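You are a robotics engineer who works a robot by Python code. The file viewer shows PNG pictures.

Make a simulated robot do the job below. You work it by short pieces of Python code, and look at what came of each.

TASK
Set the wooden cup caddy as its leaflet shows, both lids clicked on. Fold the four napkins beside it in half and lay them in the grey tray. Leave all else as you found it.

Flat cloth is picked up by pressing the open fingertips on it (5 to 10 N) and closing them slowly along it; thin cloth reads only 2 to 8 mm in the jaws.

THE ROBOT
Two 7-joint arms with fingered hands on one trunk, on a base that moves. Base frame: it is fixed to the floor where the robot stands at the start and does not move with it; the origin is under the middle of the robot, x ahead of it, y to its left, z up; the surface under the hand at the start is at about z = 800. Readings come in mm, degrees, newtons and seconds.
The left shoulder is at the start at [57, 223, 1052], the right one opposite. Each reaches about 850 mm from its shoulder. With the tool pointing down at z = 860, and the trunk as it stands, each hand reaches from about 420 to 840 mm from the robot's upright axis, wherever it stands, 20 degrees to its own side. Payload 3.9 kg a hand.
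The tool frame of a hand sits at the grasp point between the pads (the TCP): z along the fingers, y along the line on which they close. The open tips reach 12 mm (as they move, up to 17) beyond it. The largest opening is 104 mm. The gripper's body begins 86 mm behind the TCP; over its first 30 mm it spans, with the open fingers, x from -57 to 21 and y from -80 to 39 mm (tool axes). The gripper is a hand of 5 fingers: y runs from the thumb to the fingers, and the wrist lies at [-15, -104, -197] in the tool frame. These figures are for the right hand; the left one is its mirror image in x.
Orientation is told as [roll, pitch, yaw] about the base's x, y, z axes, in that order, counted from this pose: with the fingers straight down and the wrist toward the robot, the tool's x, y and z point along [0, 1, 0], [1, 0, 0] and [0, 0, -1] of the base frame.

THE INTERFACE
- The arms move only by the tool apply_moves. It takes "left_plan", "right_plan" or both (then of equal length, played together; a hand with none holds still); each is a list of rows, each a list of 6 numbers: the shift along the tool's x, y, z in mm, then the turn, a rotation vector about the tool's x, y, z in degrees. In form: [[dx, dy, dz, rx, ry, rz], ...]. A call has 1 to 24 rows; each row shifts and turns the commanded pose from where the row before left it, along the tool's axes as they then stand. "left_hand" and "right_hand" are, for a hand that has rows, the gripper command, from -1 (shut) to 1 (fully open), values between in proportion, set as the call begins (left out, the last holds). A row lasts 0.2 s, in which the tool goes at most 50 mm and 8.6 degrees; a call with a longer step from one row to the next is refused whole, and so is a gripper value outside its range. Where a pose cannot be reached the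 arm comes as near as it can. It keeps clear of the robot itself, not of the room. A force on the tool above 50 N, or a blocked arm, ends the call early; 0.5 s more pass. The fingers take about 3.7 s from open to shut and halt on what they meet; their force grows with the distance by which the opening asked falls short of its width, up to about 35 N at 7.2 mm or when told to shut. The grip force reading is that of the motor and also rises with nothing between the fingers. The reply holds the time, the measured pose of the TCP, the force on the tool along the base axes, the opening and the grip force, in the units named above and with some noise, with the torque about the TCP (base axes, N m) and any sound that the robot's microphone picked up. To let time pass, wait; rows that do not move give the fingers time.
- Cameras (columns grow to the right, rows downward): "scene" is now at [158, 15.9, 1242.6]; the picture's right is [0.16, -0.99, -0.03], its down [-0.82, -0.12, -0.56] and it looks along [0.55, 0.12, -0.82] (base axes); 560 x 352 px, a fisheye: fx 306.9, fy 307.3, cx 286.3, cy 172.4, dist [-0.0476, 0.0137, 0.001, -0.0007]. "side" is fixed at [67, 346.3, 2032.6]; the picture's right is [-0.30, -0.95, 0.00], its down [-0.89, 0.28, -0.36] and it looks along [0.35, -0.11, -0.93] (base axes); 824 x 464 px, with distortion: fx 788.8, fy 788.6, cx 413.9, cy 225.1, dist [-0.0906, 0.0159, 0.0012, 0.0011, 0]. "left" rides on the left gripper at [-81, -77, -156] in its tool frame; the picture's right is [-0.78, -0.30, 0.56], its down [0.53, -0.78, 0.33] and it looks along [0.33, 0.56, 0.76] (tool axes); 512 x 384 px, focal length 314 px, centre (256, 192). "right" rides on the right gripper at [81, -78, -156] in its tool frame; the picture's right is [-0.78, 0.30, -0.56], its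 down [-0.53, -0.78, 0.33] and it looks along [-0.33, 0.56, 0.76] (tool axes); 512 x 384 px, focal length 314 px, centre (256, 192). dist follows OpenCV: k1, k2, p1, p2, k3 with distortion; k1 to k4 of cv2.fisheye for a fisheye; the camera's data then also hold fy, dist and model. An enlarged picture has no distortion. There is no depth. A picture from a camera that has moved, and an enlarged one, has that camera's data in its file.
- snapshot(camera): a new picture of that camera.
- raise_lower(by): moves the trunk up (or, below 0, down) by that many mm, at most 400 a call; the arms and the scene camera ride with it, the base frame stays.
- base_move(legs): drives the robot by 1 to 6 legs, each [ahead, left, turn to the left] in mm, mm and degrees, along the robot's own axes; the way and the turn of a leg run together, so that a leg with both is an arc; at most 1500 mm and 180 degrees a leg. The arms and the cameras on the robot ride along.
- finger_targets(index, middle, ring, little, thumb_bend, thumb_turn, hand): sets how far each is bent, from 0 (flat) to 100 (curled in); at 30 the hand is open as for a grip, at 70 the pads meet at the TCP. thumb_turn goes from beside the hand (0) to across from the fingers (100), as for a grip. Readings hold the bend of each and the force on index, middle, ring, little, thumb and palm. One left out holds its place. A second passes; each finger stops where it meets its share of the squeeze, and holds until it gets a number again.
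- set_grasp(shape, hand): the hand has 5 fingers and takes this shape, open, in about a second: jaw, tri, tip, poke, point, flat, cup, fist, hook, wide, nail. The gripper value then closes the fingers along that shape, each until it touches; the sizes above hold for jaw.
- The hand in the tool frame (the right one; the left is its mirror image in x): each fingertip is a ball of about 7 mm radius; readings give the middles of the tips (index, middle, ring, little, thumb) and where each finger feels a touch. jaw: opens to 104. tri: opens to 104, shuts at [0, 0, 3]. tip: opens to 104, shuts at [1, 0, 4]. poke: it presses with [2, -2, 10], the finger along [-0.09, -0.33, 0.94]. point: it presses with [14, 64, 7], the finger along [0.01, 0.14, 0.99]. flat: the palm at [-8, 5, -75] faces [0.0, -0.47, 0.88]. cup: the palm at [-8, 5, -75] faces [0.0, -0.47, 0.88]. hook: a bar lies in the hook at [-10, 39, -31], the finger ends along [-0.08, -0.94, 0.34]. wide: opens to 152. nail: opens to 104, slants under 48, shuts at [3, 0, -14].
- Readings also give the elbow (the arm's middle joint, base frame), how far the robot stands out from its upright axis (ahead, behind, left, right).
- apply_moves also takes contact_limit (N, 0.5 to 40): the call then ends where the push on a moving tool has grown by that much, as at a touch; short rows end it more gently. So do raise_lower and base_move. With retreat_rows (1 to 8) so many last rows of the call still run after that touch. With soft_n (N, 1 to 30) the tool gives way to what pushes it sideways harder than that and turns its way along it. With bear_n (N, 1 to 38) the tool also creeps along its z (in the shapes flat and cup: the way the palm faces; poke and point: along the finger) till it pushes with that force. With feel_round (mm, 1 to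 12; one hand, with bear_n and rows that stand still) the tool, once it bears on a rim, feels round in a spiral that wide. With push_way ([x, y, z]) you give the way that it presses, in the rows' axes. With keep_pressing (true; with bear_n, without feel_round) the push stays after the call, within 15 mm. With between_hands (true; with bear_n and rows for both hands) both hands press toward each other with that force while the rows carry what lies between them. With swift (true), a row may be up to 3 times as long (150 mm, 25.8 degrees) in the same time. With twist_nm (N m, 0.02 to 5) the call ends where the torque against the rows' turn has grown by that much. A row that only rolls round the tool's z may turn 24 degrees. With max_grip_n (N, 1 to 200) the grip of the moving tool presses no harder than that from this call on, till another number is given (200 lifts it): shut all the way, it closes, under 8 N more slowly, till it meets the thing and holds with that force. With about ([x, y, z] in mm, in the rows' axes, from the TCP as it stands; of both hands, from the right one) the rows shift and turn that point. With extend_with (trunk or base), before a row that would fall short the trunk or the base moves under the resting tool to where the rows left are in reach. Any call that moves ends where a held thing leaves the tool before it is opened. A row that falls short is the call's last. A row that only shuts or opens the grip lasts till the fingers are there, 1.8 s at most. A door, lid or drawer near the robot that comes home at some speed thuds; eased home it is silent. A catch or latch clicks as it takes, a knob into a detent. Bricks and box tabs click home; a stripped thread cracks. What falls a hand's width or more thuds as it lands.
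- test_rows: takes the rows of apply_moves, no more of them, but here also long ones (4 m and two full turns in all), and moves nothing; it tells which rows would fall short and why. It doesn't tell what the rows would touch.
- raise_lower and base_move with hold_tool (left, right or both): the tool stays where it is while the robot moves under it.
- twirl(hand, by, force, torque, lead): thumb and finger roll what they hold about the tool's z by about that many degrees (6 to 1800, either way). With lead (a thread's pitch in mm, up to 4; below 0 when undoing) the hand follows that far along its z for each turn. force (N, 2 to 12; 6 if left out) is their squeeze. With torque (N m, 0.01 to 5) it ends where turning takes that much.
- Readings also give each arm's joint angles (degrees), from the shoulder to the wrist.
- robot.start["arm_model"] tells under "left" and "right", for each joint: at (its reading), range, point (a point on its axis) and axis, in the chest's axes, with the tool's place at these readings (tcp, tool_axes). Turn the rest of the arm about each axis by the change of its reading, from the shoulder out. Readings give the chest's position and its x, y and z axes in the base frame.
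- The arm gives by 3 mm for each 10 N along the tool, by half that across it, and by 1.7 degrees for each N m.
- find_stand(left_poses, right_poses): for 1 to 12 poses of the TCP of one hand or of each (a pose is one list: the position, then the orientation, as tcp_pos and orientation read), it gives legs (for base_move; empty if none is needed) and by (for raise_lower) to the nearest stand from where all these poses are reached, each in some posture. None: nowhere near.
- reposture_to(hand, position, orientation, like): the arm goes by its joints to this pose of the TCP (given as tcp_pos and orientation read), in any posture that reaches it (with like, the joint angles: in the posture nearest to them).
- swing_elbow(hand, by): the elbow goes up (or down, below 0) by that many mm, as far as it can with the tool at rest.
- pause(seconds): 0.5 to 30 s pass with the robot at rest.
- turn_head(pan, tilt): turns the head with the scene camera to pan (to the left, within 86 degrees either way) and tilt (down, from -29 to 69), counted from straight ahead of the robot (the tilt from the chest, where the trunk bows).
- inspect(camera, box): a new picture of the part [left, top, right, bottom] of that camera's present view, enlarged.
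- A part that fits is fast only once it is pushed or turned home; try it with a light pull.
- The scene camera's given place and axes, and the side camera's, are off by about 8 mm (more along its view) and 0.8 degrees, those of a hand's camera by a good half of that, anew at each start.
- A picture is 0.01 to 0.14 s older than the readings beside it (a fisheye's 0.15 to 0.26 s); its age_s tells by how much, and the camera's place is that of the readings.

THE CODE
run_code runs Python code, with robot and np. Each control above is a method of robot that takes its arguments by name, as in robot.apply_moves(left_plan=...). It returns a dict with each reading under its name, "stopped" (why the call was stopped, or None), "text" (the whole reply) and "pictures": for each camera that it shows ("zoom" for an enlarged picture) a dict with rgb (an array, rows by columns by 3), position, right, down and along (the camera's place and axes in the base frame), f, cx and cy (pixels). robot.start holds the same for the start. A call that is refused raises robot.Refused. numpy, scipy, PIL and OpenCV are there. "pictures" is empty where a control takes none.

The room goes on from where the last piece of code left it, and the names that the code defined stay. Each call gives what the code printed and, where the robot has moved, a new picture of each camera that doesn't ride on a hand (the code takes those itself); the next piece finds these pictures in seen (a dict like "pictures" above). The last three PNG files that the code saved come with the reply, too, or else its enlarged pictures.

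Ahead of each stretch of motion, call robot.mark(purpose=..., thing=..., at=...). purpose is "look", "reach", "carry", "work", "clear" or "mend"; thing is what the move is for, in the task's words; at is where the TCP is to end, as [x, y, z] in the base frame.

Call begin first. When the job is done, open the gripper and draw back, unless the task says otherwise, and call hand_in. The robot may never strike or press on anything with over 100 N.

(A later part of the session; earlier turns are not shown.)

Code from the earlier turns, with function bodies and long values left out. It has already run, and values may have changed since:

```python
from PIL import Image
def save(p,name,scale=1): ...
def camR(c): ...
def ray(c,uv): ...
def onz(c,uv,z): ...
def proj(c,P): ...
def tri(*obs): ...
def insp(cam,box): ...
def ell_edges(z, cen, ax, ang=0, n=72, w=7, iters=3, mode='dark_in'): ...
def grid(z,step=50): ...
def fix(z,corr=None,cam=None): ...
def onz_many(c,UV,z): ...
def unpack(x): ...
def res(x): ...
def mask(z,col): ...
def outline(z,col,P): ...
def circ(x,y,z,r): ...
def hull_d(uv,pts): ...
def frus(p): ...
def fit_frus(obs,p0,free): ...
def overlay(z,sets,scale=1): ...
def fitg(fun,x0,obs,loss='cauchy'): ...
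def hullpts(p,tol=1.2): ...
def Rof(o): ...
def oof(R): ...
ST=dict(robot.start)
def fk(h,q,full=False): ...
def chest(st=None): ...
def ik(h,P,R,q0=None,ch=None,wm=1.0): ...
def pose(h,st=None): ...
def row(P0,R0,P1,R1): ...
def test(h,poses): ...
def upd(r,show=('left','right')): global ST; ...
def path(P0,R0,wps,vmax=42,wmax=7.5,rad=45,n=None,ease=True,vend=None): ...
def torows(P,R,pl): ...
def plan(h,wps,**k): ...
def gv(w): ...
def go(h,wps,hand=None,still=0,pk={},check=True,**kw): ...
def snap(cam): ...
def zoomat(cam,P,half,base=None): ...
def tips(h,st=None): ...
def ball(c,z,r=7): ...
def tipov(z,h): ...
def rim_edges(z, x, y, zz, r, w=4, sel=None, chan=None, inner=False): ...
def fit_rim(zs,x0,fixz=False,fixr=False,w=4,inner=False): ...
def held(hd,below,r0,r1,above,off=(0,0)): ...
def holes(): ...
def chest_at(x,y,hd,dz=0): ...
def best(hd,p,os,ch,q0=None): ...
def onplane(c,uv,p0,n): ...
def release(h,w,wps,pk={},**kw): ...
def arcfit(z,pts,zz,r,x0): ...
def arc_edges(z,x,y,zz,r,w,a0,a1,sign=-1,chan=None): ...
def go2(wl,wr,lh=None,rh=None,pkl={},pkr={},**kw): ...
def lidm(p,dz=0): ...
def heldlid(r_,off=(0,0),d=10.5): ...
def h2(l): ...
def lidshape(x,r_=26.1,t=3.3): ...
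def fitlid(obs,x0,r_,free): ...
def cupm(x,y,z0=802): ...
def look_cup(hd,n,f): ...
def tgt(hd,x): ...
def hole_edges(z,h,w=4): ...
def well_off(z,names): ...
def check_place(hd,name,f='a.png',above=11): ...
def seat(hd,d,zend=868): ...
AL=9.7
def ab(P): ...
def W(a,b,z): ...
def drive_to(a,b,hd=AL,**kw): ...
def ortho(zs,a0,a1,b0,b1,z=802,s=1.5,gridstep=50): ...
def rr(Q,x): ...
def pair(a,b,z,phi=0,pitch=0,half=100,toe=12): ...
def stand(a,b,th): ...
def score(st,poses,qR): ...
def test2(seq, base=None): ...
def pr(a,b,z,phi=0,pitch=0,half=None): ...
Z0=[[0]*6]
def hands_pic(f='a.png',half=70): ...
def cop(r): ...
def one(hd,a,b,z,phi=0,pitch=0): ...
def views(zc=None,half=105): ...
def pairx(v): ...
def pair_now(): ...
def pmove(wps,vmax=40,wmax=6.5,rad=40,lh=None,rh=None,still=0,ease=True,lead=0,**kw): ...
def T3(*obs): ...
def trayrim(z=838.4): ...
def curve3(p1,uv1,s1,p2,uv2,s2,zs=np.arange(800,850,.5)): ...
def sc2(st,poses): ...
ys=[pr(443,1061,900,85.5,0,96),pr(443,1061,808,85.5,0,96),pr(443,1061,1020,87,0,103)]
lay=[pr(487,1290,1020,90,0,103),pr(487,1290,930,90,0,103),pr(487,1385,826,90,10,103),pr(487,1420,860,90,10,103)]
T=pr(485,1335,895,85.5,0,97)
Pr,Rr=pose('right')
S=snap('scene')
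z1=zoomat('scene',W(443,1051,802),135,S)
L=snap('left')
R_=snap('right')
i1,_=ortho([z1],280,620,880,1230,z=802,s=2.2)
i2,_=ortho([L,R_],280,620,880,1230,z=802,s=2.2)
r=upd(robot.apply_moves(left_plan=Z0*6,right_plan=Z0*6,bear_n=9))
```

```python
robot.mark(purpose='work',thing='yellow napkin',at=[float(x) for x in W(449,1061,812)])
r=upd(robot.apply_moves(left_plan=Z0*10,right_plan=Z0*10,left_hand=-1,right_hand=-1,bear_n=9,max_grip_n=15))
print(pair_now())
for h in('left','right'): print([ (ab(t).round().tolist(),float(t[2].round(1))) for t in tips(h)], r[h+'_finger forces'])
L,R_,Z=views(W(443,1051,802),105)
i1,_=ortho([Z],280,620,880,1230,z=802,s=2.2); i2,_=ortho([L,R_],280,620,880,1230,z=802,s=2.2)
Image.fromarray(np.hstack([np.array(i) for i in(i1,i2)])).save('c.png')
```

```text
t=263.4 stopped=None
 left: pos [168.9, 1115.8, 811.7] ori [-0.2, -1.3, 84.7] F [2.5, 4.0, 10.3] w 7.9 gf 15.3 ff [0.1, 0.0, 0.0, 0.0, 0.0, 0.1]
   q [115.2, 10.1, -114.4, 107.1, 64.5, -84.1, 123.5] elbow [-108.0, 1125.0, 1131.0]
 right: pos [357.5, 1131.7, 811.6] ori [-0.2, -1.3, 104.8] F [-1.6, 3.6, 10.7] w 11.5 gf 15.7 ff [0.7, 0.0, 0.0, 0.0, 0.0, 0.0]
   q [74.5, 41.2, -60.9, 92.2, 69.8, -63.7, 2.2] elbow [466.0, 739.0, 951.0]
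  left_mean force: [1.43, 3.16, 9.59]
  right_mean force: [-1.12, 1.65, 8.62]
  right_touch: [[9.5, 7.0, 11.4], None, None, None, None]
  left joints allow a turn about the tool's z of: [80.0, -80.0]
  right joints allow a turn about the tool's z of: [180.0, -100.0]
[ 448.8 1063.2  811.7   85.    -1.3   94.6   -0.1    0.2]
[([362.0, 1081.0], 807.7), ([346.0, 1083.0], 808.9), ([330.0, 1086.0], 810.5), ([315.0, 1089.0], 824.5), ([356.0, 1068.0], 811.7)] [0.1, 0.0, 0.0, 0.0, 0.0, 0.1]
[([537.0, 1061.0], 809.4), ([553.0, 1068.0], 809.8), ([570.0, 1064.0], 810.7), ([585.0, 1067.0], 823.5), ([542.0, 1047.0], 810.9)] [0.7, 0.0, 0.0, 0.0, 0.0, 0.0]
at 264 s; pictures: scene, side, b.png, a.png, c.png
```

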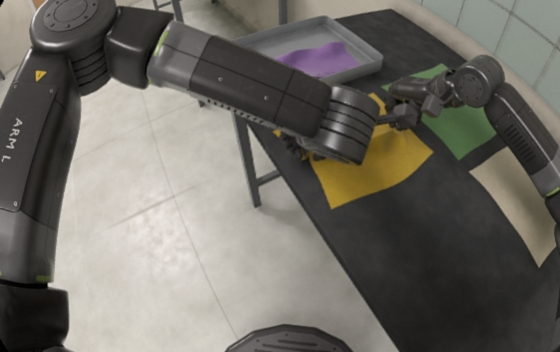

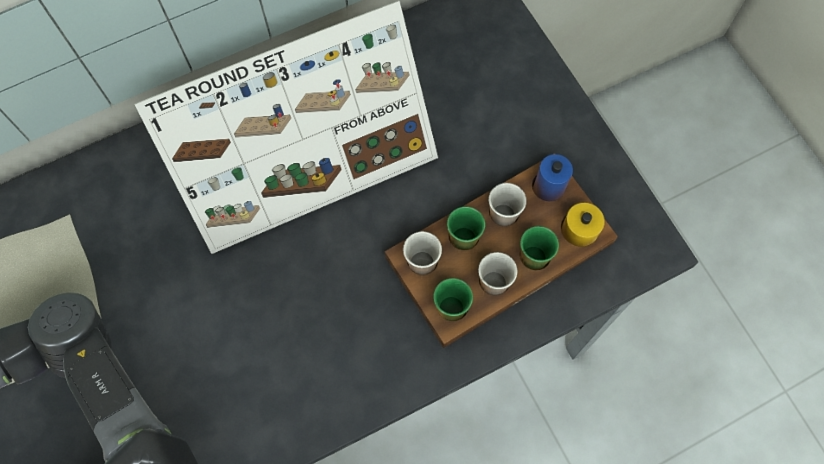

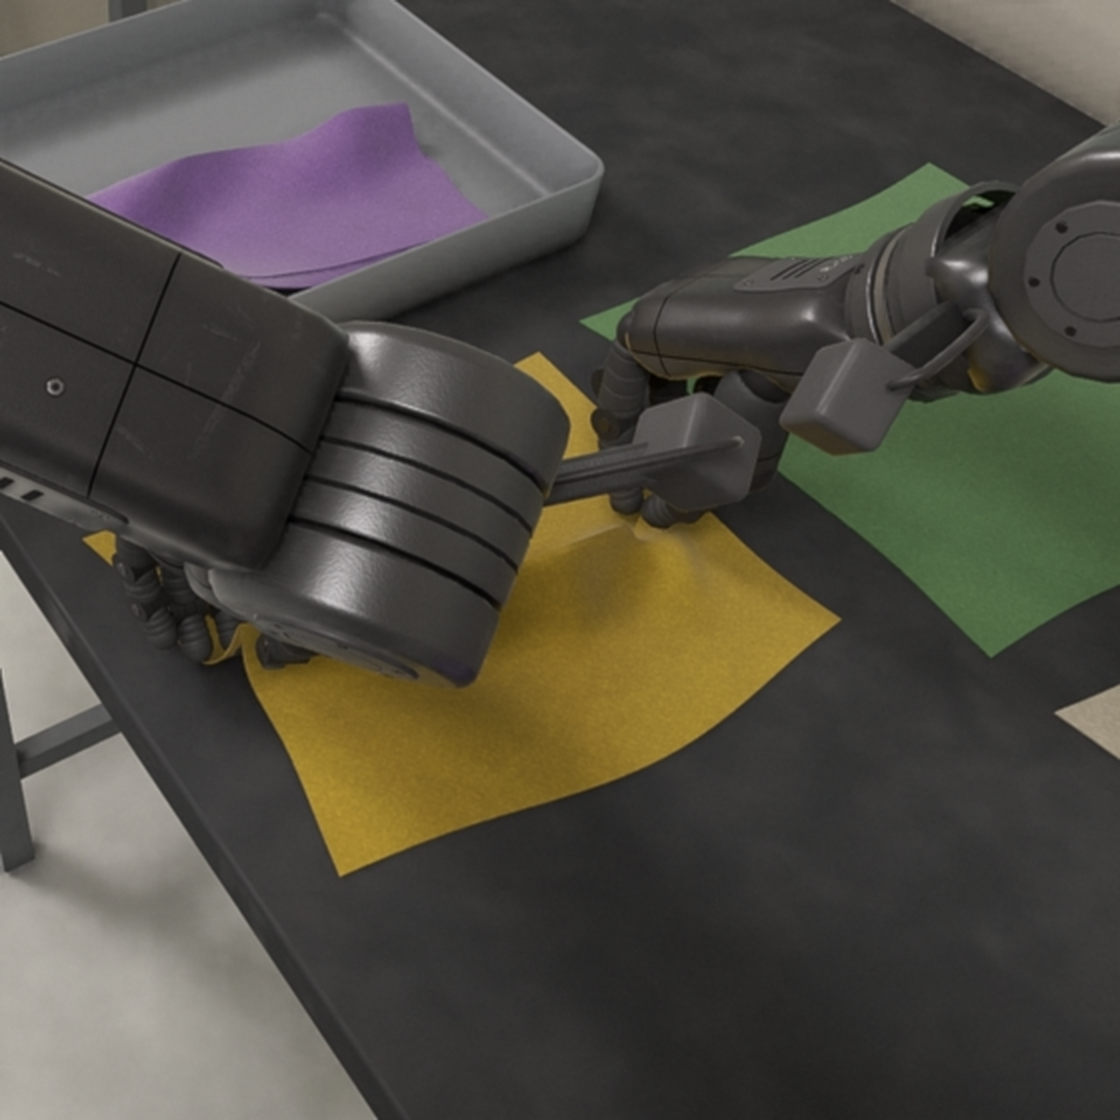

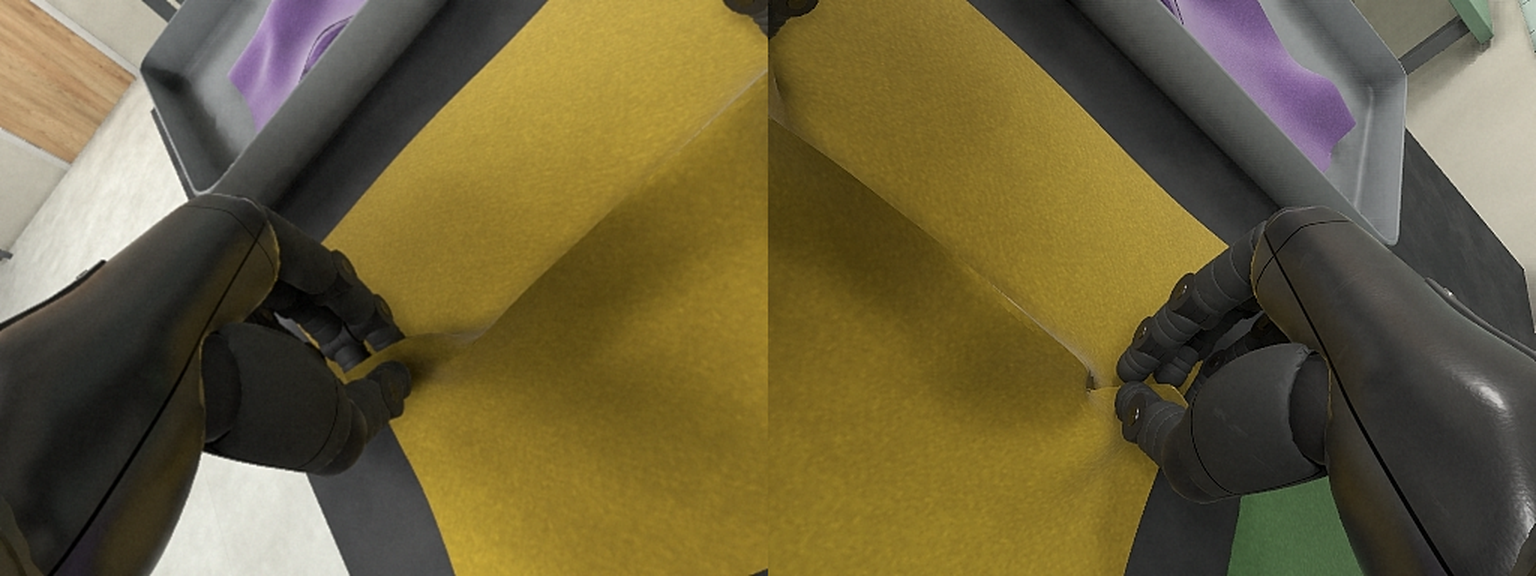

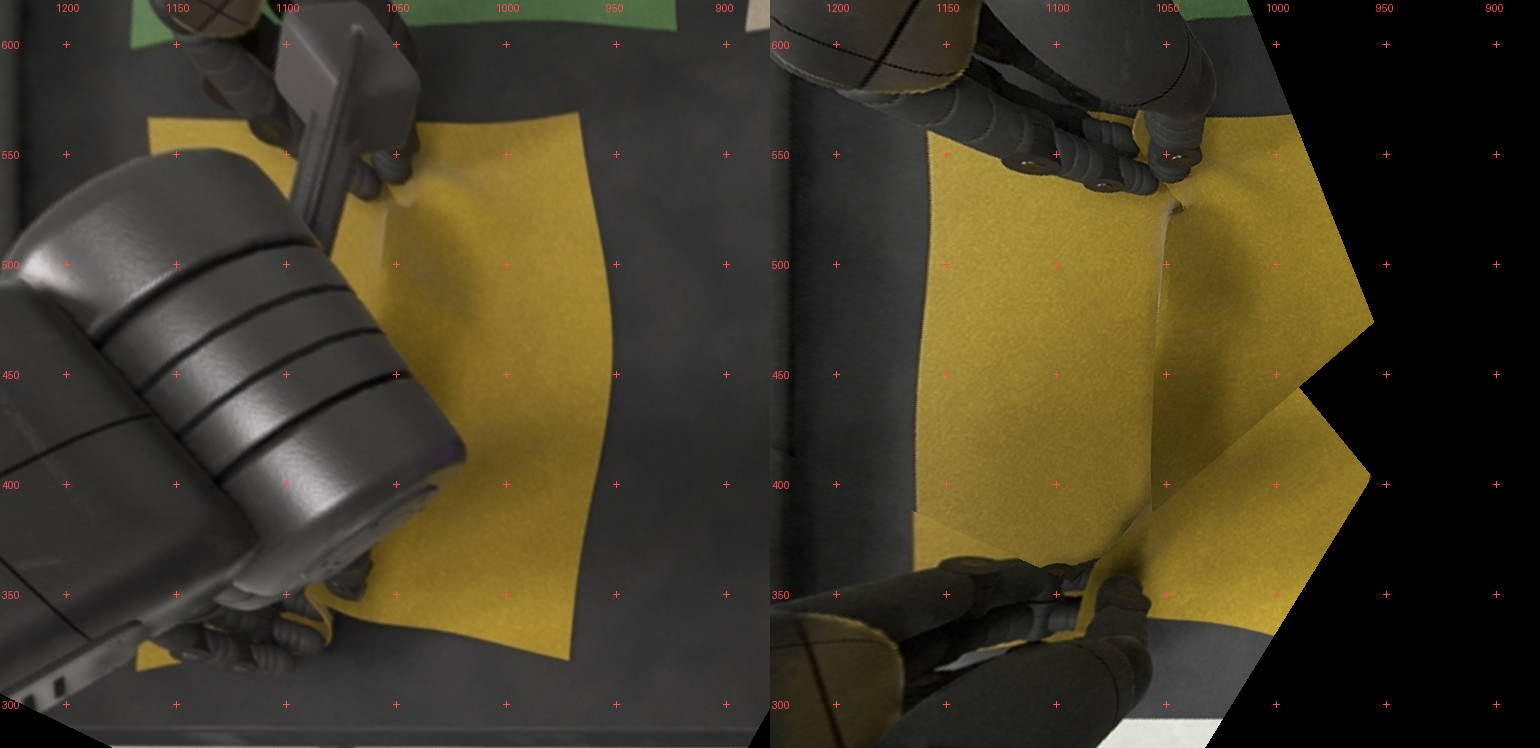

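```python
hands_pic('a.png',45)
im=Image.open('a.png'); im.resize((1536,576),Image.LANCZOS).save('a.png')
```

```text
at 264 s; pictures: a.png
```

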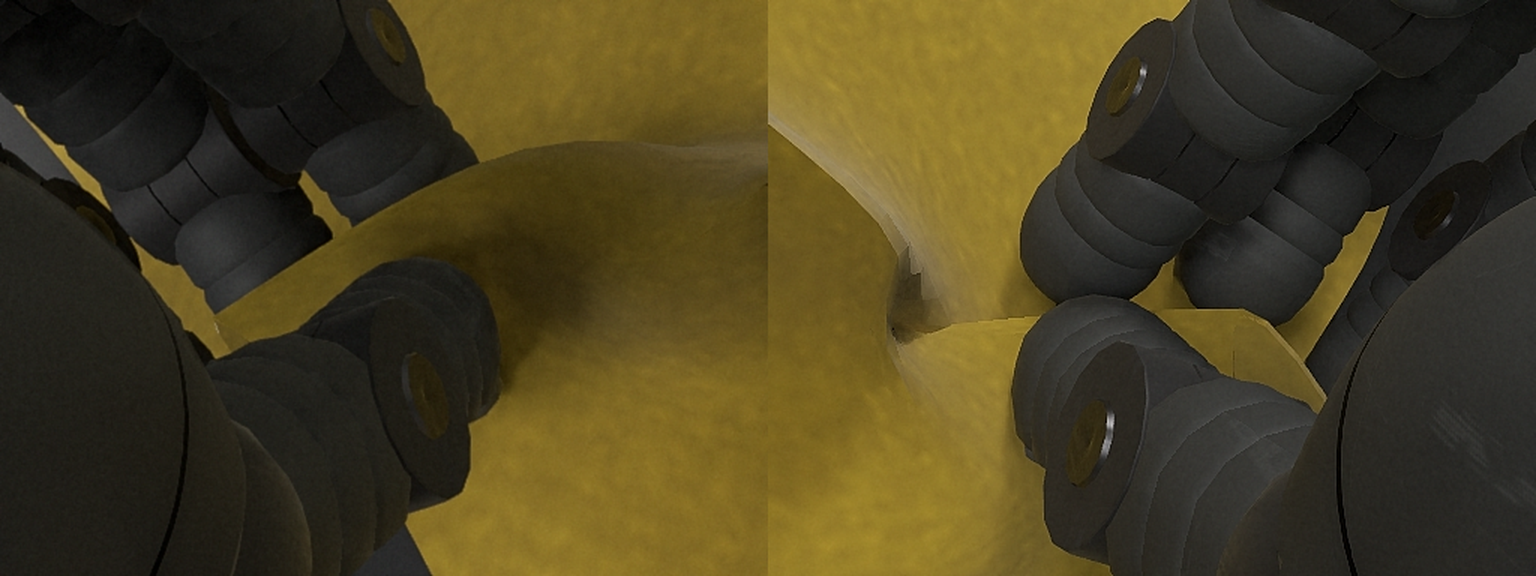

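```python
robot.mark(purpose='carry',thing='yellow napkin',at=[float(x) for x in W(449,1063,850)])
r=pmove([(449,1063,850,85,-0.5,97,0,0)],vmax=7)
for h in('left','right'): print([ (ab(t).round().tolist(),float(t[2].round(1))) for t in tips(h)], r[h+'_finger forces'])
L,R_,Z=views(W(443,1051,802),105)
```

```text
t=265.7 stopped=None
 left: pos [166.0, 1114.1, 844.6] ori [0.3, 0.2, 84.7] F [0.2, 0.3, -0.5] w 7.9 gf 14.8 ff [0.0, 0.0, 0.1, 0.1, 0.0, 0.0]
   q [118.2, 11.9, -110.8, 107.9, 69.3, -85.9, 119.8] elbow [-120.0, 1124.0, 1148.0]
 right: pos [361.9, 1130.5, 843.4] ori [-0.1, 0.3, 104.5] F [-0.5, 0.4, -0.5] w 0.5 gf 15.0 ff [0.0, 0.0, 0.0, 0.0, 0.1, 0.1]
   q [78.3, 40.7, -59.8, 91.9, 71.9, -69.2, 2.8] elbow [468.0, 747.0, 966.0]
  left joints allow a turn about the tool's z of: [250.0, -80.0]
  right joints allow a turn about the tool's z of: [180.0, -100.0]
pair [ 449.2 1061.5  844.6   84.9    0.2   98.3   -1.2    0.6]
[([359.0, 1079.0], 841.2), ([342.0, 1081.0], 840.7), ([325.0, 1082.0], 843.6), ([312.0, 1088.0], 857.6), ([353.0, 1067.0], 844.7)] [0.0, 0.0, 0.1, 0.1, 0.0, 0.0]
[([541.0, 1054.0], 838.8), ([557.0, 1061.0], 841.2), ([575.0, 1055.0], 842.3), ([590.0, 1059.0], 855.3), ([549.0, 1049.0], 841.6)] [0.0, 0.0, 0.0, 0.0, 0.1, 0.1]
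at 266 s; pictures: scene, side, b.png, a.png
```

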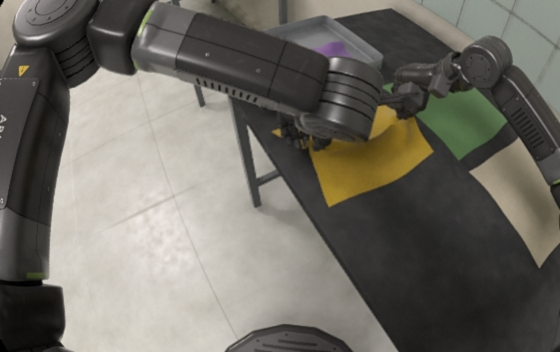

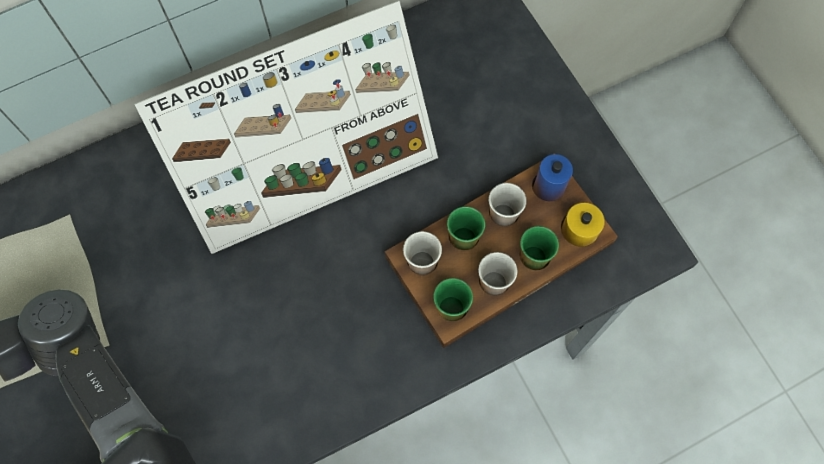

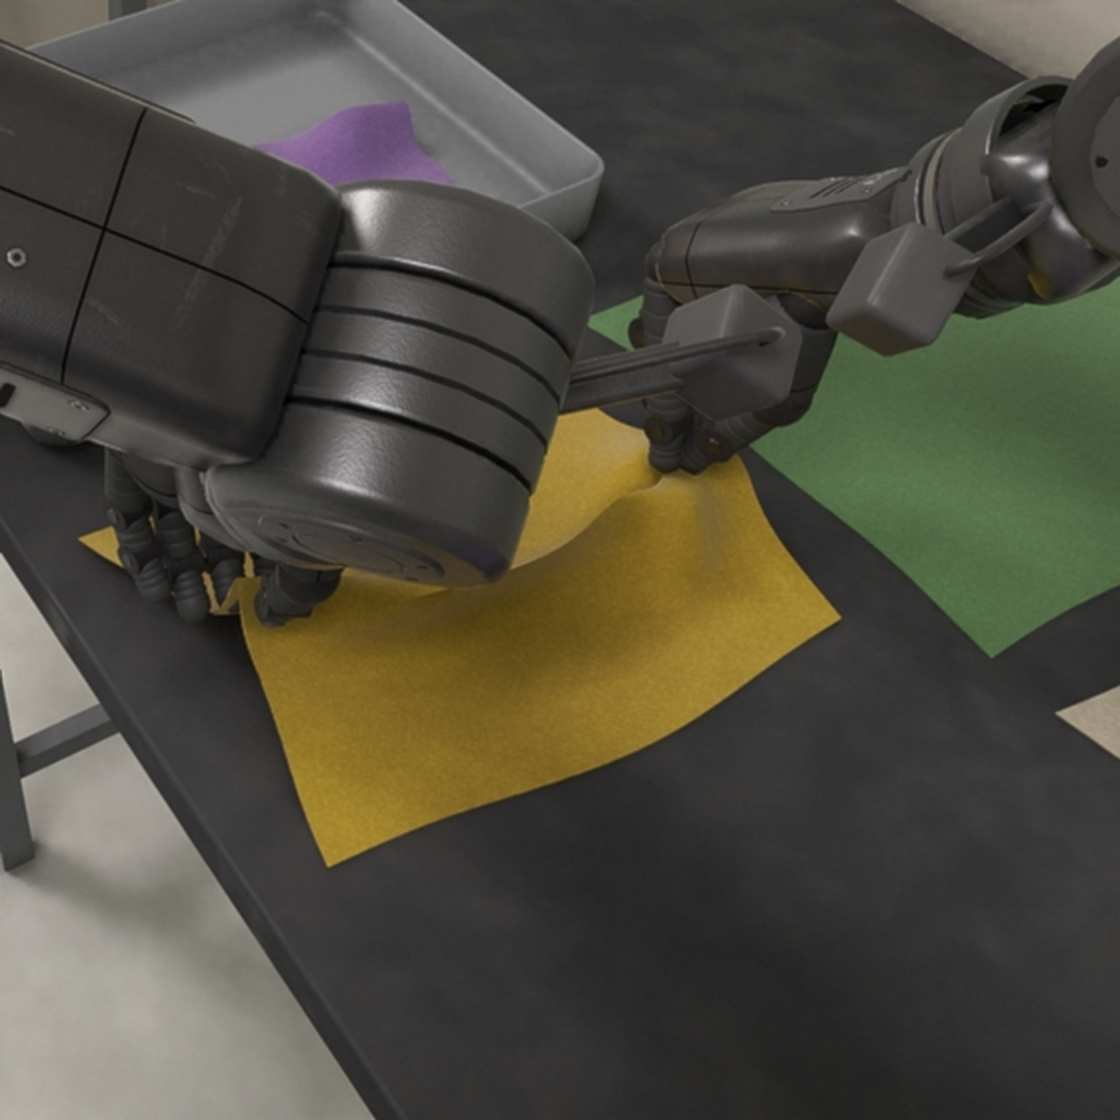

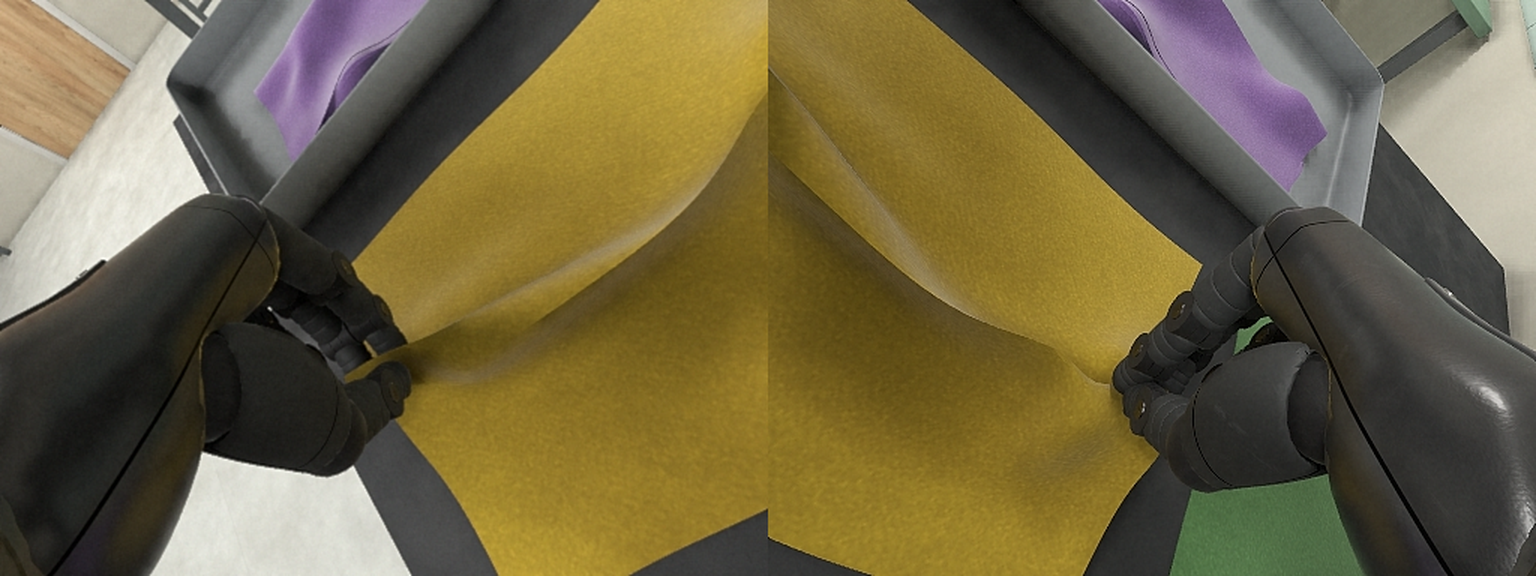

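```python
zr=zoomat('right',pose('right')[0],60); zs=zoomat('scene',pose('right')[0]-[0,0,10],30); zl=zoomat('left',pose('right')[0],70)
save(zr,'a.png',2); save(zs,'b.png',2); save(zl,'c.png',1)
```

```text
at 266 s; pictures: a.png, b.png, c.png
```

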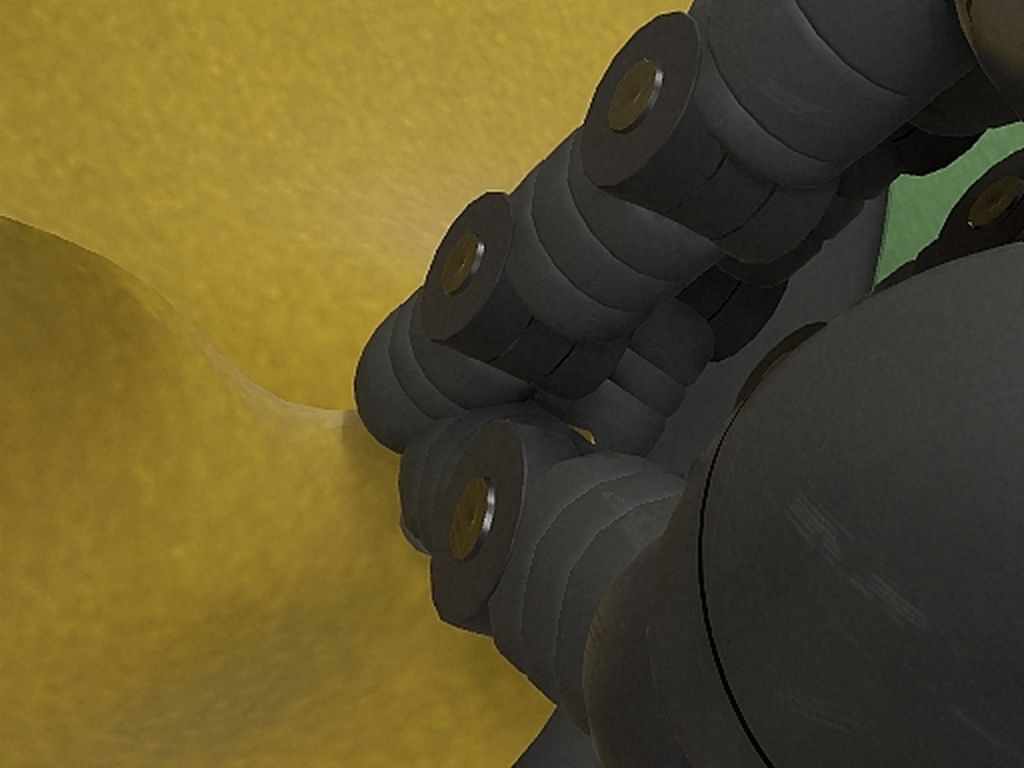

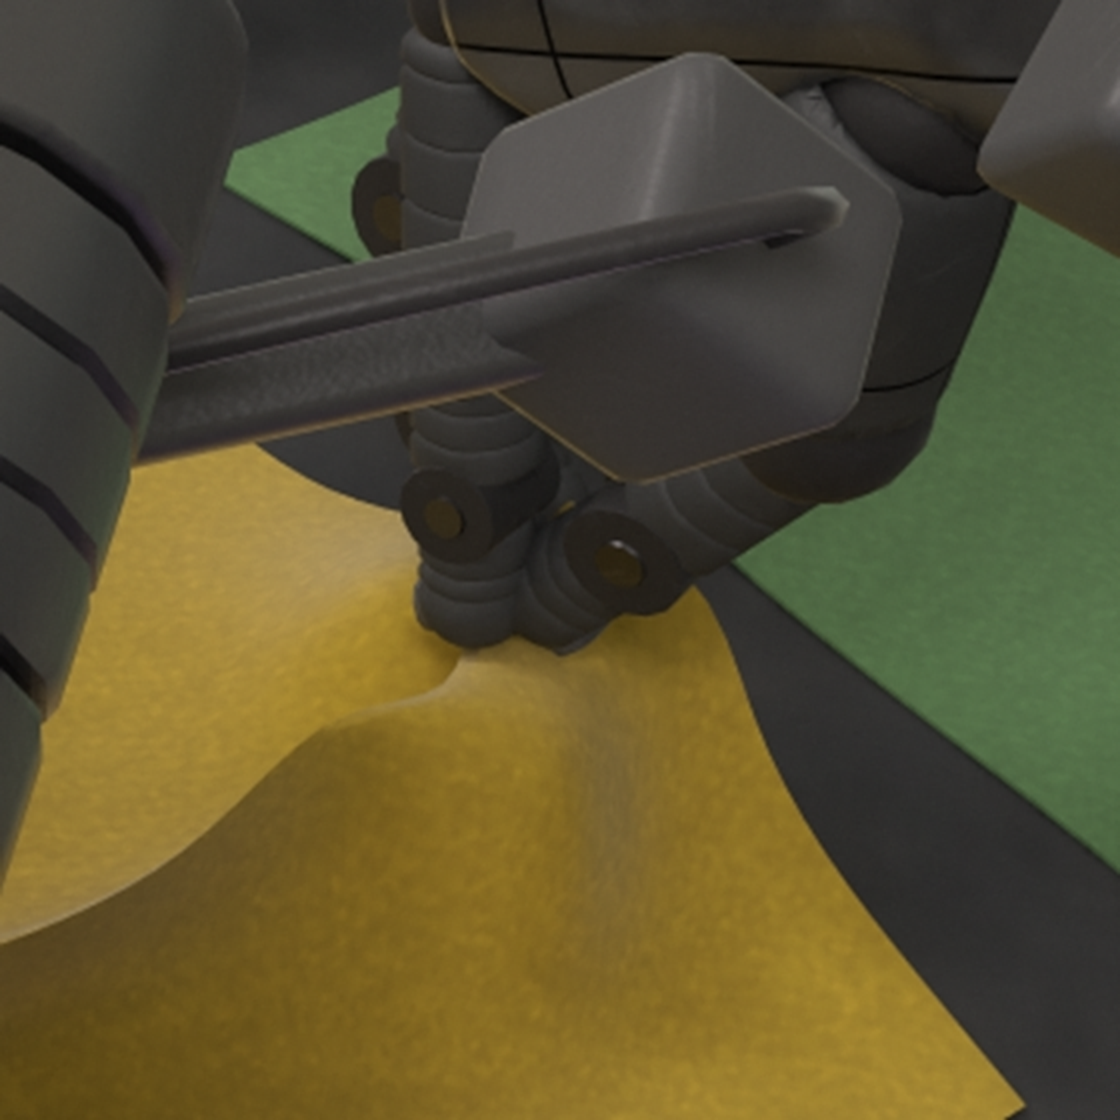

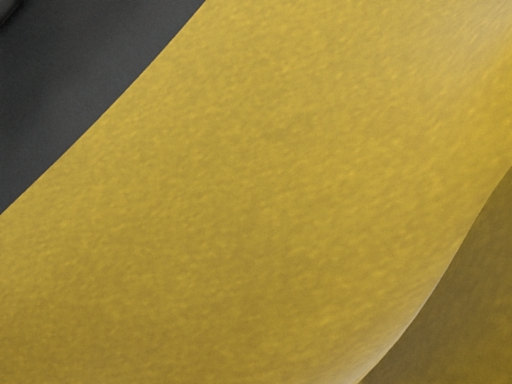

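```python
robot.mark(purpose='carry',thing='yellow napkin',at=[float(x) for x in W(449,1063,1005)])
r=pmove([(449,1062,900,85,0,99.5,0,0),(449,1062,1005,88,0,100,0,0)],vmax=20)
for h in('left','right'): print([ (ab(t).round().tolist(),float(t[2].round(1))) for t in tips(h)], r[h+'_finger forces'])
L,R_,Z=views(W(449,1062,930),130)
```

```text
t=268.2 stopped=None
 left: pos [164.5, 1108.9, 1005.2] ori [0.3, 0.2, 87.5] F [0.1, 0.2, -0.4] w 7.9 gf 14.9 ff [0.0, 0.0, 0.0, 0.0, 0.0, 0.1]
   q [133.1, 13.5, -99.1, 101.0, 87.0, -95.8, 108.1] elbow [-145.0, 1094.0, 1227.0]
 right: pos [363.0, 1135.3, 1005.0] ori [0.4, 0.1, 107.6] F [-0.6, 0.3, -0.4] w 0.5 gf 14.6 ff [0.0, 0.1, 0.1, 0.0, 0.0, 0.1]
   q [96.0, 35.3, -54.8, 82.3, 82.7, -85.3, -1.0] elbow [461.0, 786.0, 1045.0]
  left joints allow a turn about the tool's z of: [200.0, -90.0]
  right joints allow a turn about the tool's z of: [150.0, -70.0]
pair [ 449.  1061.6 1005.2   87.9    0.2  100.1   -0.2    0.1]
[([356.0, 1075.0], 1001.8), ([339.0, 1076.0], 1001.3), ([322.0, 1076.0], 1004.2), ([309.0, 1081.0], 1018.2), ([350.0, 1062.0], 1005.3)] [0.0, 0.0, 0.0, 0.0, 0.0, 0.1]
[([543.0, 1058.0], 1000.4), ([559.0, 1066.0], 1002.7), ([577.0, 1061.0], 1003.6), ([591.0, 1066.0], 1016.5), ([551.0, 1053.0], 1003.2)] [0.0, 0.1, 0.1, 0.0, 0.0, 0.1]
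at 269 s; pictures: scene, side, b.png, a.png
```

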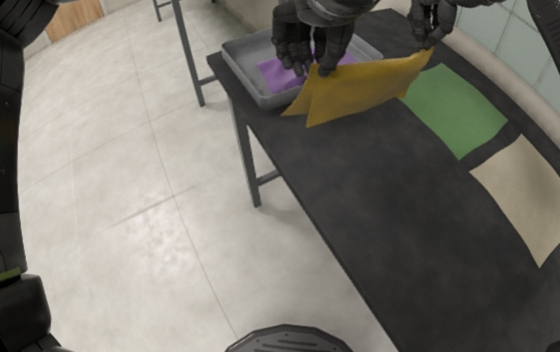

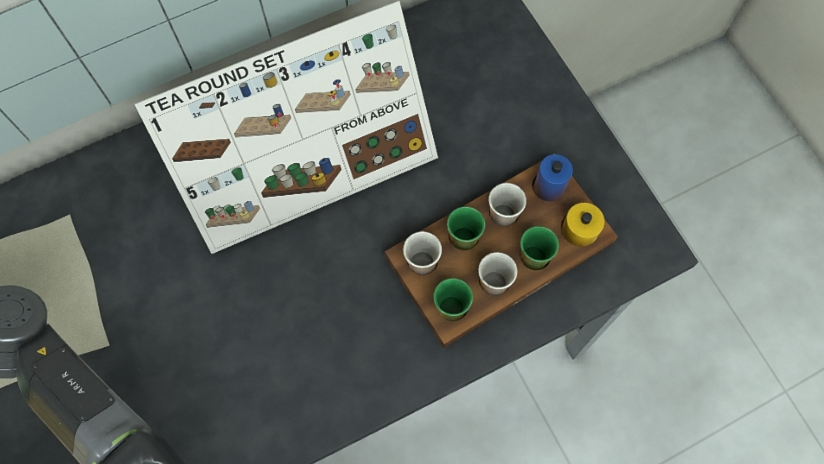

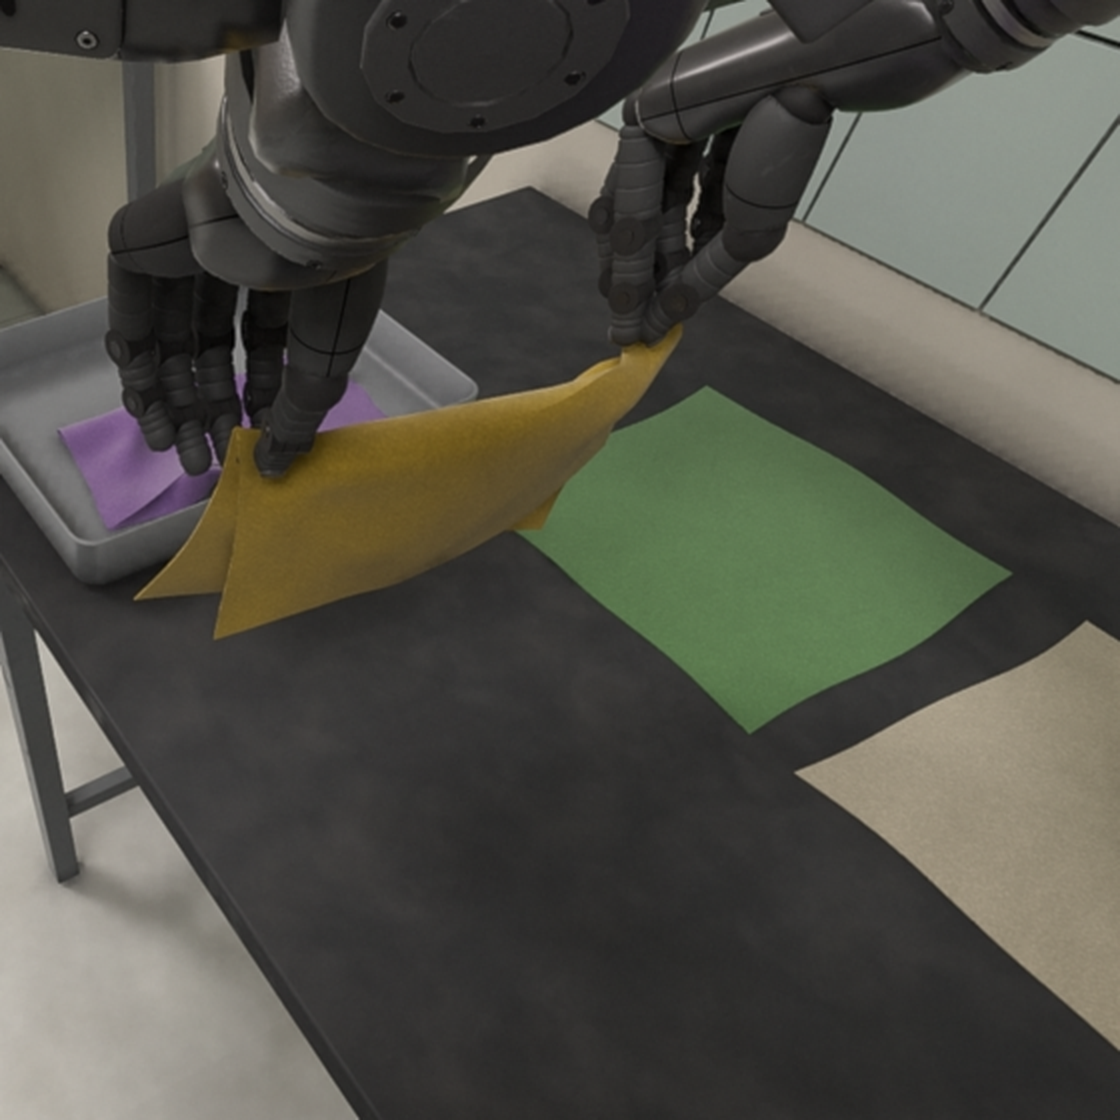

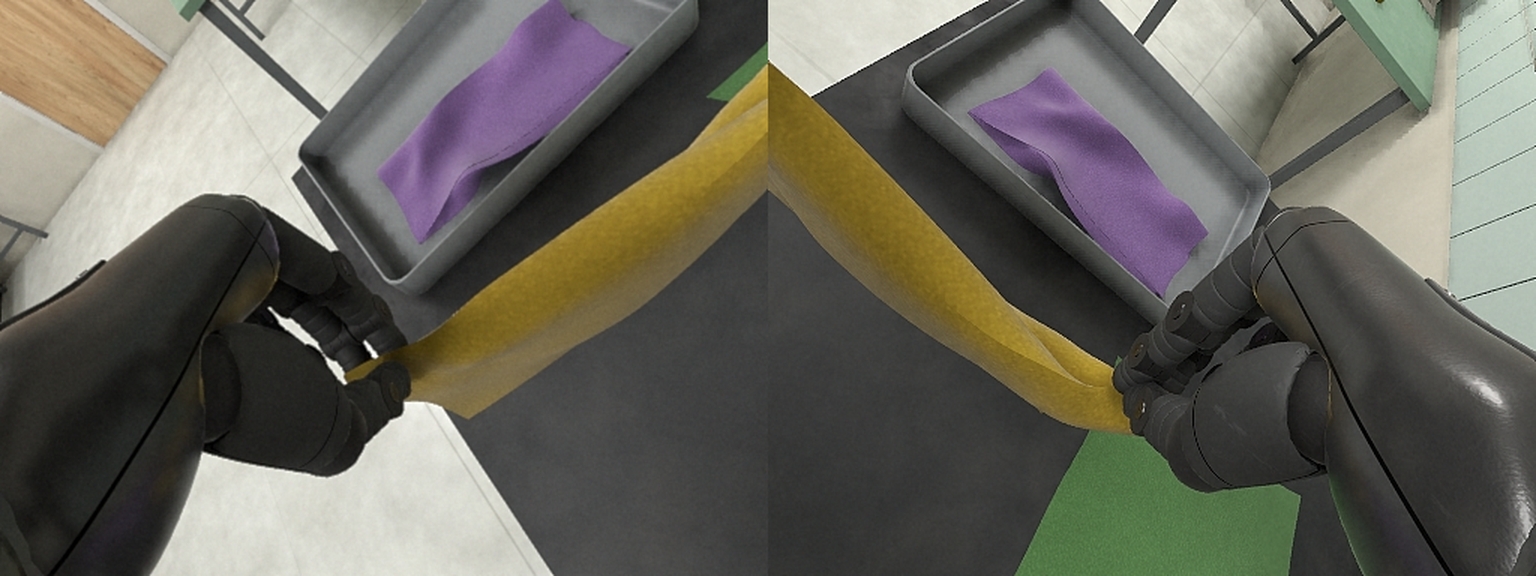

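```python
print(T3((Z,(215,638),2),(L,(470,418),1.5)))
c=fix(Z)
for nm,uv in [('near thumb',(215,638)),('near finger',(135,600)),('far a',(612,432)),('far b',(560,490)),('far c',(545,528)),('far d',(515,530)),('mid hem',(400,582))]:
    print(nm,[ (np.r_[ab(np.ravel(onz(c,np.array(uv)/2,z))),z]).round().tolist() for z in (860,875,890,905,920,940)])
zs=zoomat('scene',W(550,1060,940),50); save(zs,'b.png',2)
zr=zoomat('right',W(530,1055,950),90); save(zr,'a.png',2)
```

```text
(array([ 332., 1071.,  892.]), array([2.4, 2.4]))
near thumb [[348.0, 1099.0, 860.0], [341.0, 1087.0, 875.0], [333.0, 1076.0, 890.0], [325.0, 1064.0, 905.0], [318.0, 1053.0, 920.0], [308.0, 1038.0, 940.0]]
near finger [[324.0, 1147.0, 860.0], [317.0, 1134.0, 875.0], [311.0, 1120.0, 890.0], [304.0, 1107.0, 905.0], [297.0, 1093.0, 920.0], [289.0, 1076.0, 940.0]]
far a [[666.0, 1122.0, 860.0], [646.0, 1110.0, 875.0], [626.0, 1097.0, 890.0], [606.0, 1085.0, 905.0], [586.0, 1072.0, 920.0], [559.0, 1056.0, 940.0]]
far b [[597.0, 1096.0, 860.0], [579.0, 1084.0, 875.0], [562.0, 1073.0, 890.0], [545.0, 1062.0, 905.0], [527.0, 1050.0, 920.0], [504.0, 1035.0, 940.0]]
far c [[565.0, 1074.0, 860.0], [549.0, 1064.0, 875.0], [533.0, 1053.0, 890.0], [517.0, 1043.0, 905.0], [501.0, 1032.0, 920.0], [479.0, 1018.0, 940.0]]
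far d [[548.0, 1082.0, 860.0], [533.0, 1071.0, 875.0], [518.0, 1060.0, 890.0], [502.0, 1050.0, 905.0], [487.0, 1039.0, 920.0], [466.0, 1024.0, 940.0]]
mid hem [[462.0, 1082.0, 860.0], [450.0, 1071.0, 875.0], [438.0, 1060.0, 890.0], [426.0, 1049.0, 905.0], [414.0, 1039.0, 920.0], [398.0, 1024.0, 940.0]]
at 269 s; pictures: b.png, a.png
```

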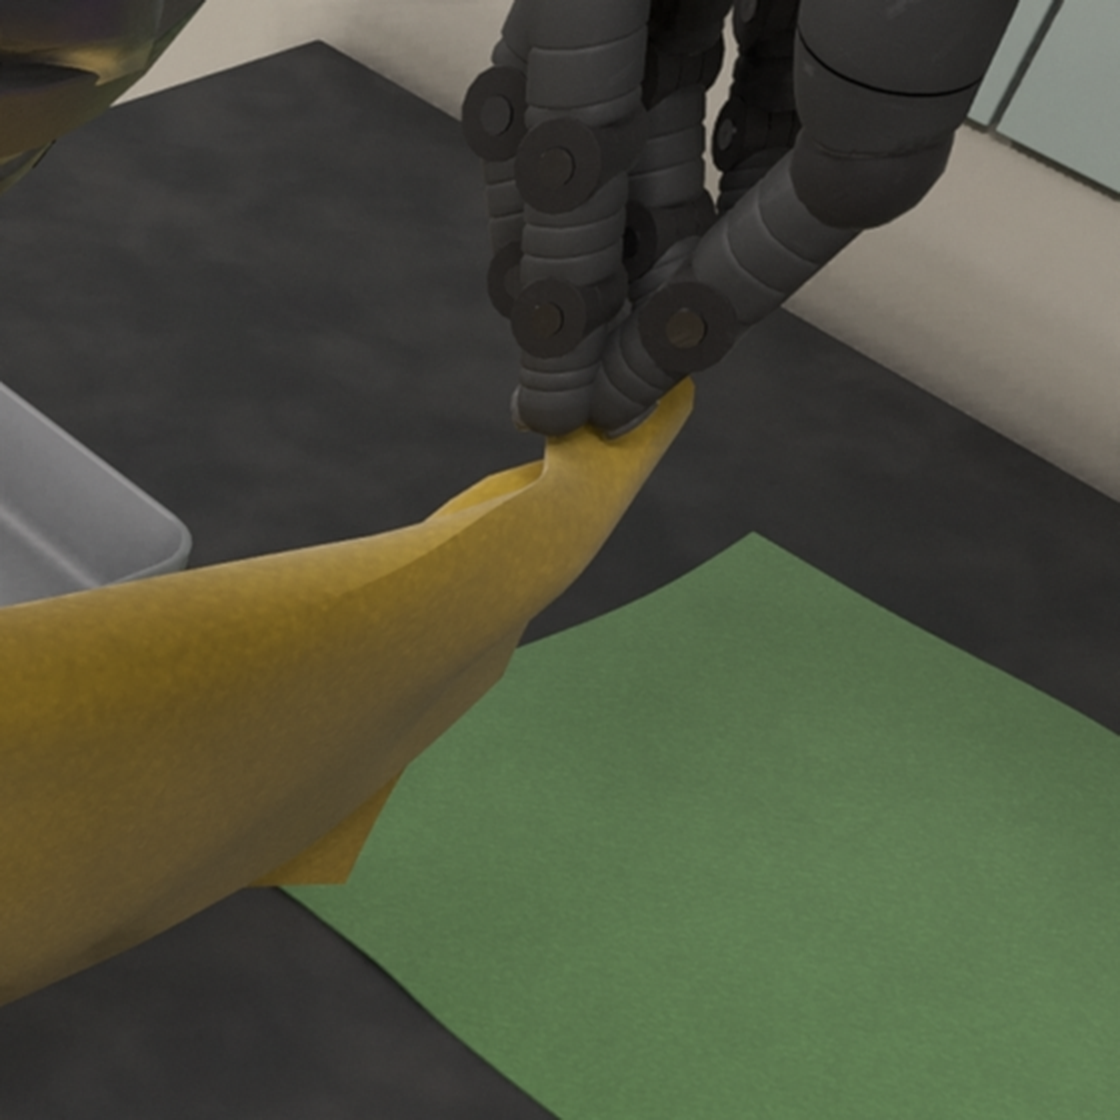

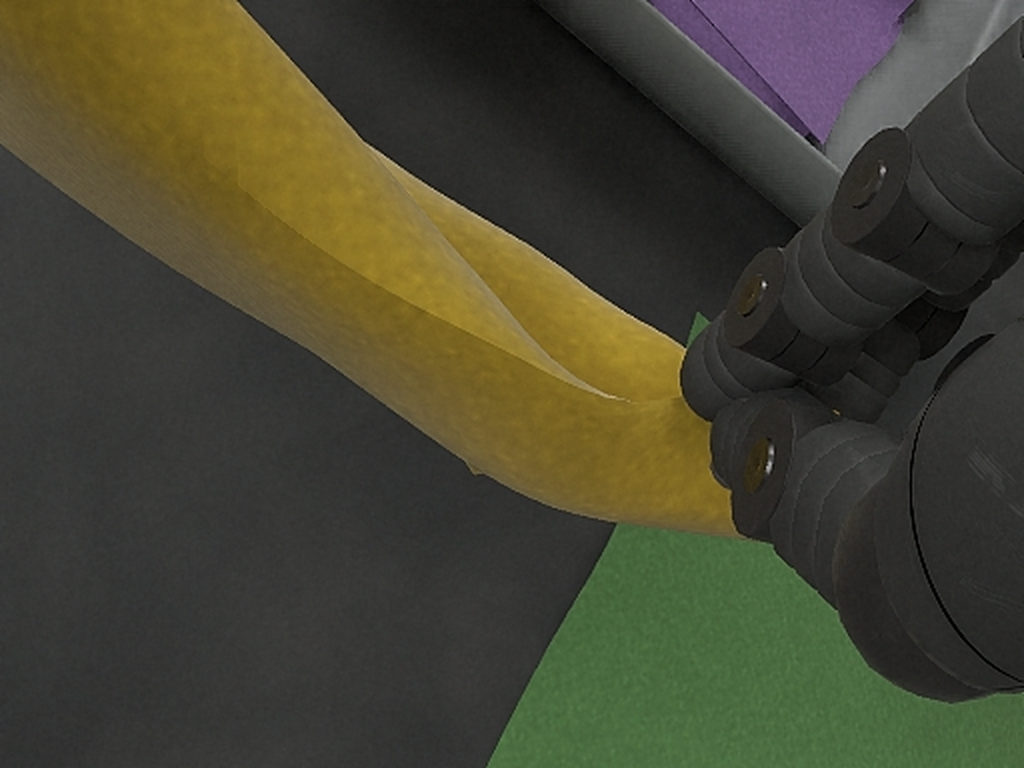

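```python
lay=[pr(493,1215,1000,90,0,101),pr(493,1225,945,90,0,101),pr(493,1320,890,90,5,101),pr(493,1392,834,90,10,101),pr(493,1425,850,90,10,101),pr(493,1425,900,90,5,101)]
for st in [(106,828,53),(106,850,53),(106,880,53),(106,910,53)]:
    print(st,sc2(st,lay), test2([(p,st) for p in lay]))
```

```text
(106, 828, 53) [[20, 24, 34, 36, 37, 37], [30, 36, 39, -22, -42, -32]] right hand would fall short: row 4, 5, 6 (row 4: the arm is stretched; short by 36.0 mm and 2.0 degrees; no clear posture reaches the last pose from here; it does with the base 100.0 mm ahead and 0.0 to the left; it does with the tool turned by [27.0, -13.0, 2.0] degrees about the base axes; with extend_with the robot looks for a place from which the rows are in reach)
(106, 850, 53) [[20, 24, 33, 35, 35, 37], [30, 35, 39, -9, -29, -19]] right hand would fall short: row 4, 5, 6 (row 4: joint 4 at its end (1 is at the shoulder); short by 13.0 mm and 1.0 degrees; the last pose is in reach with the trunk moved by -100.0 mm; with extend_with the robot looks for a place from which the rows are in reach)
(106, 880, 53) [[20, 24, 32, 34, 35, 35], [29, 35, 38, 29, -10, 5]] right hand would fall short: row 5 (row 5: the arm is stretched; short by 19.0 mm and 0.0 degrees; another posture of the arm reaches the last pose; with extend_with the robot looks for a place from which the rows are in reach)
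(106, 910, 53) [[20, 24, 31, 33, 34, 35], [29, 35, 37, 38, 27, 33]] every row is in reach
at 269 s; pictures: scene, side
```

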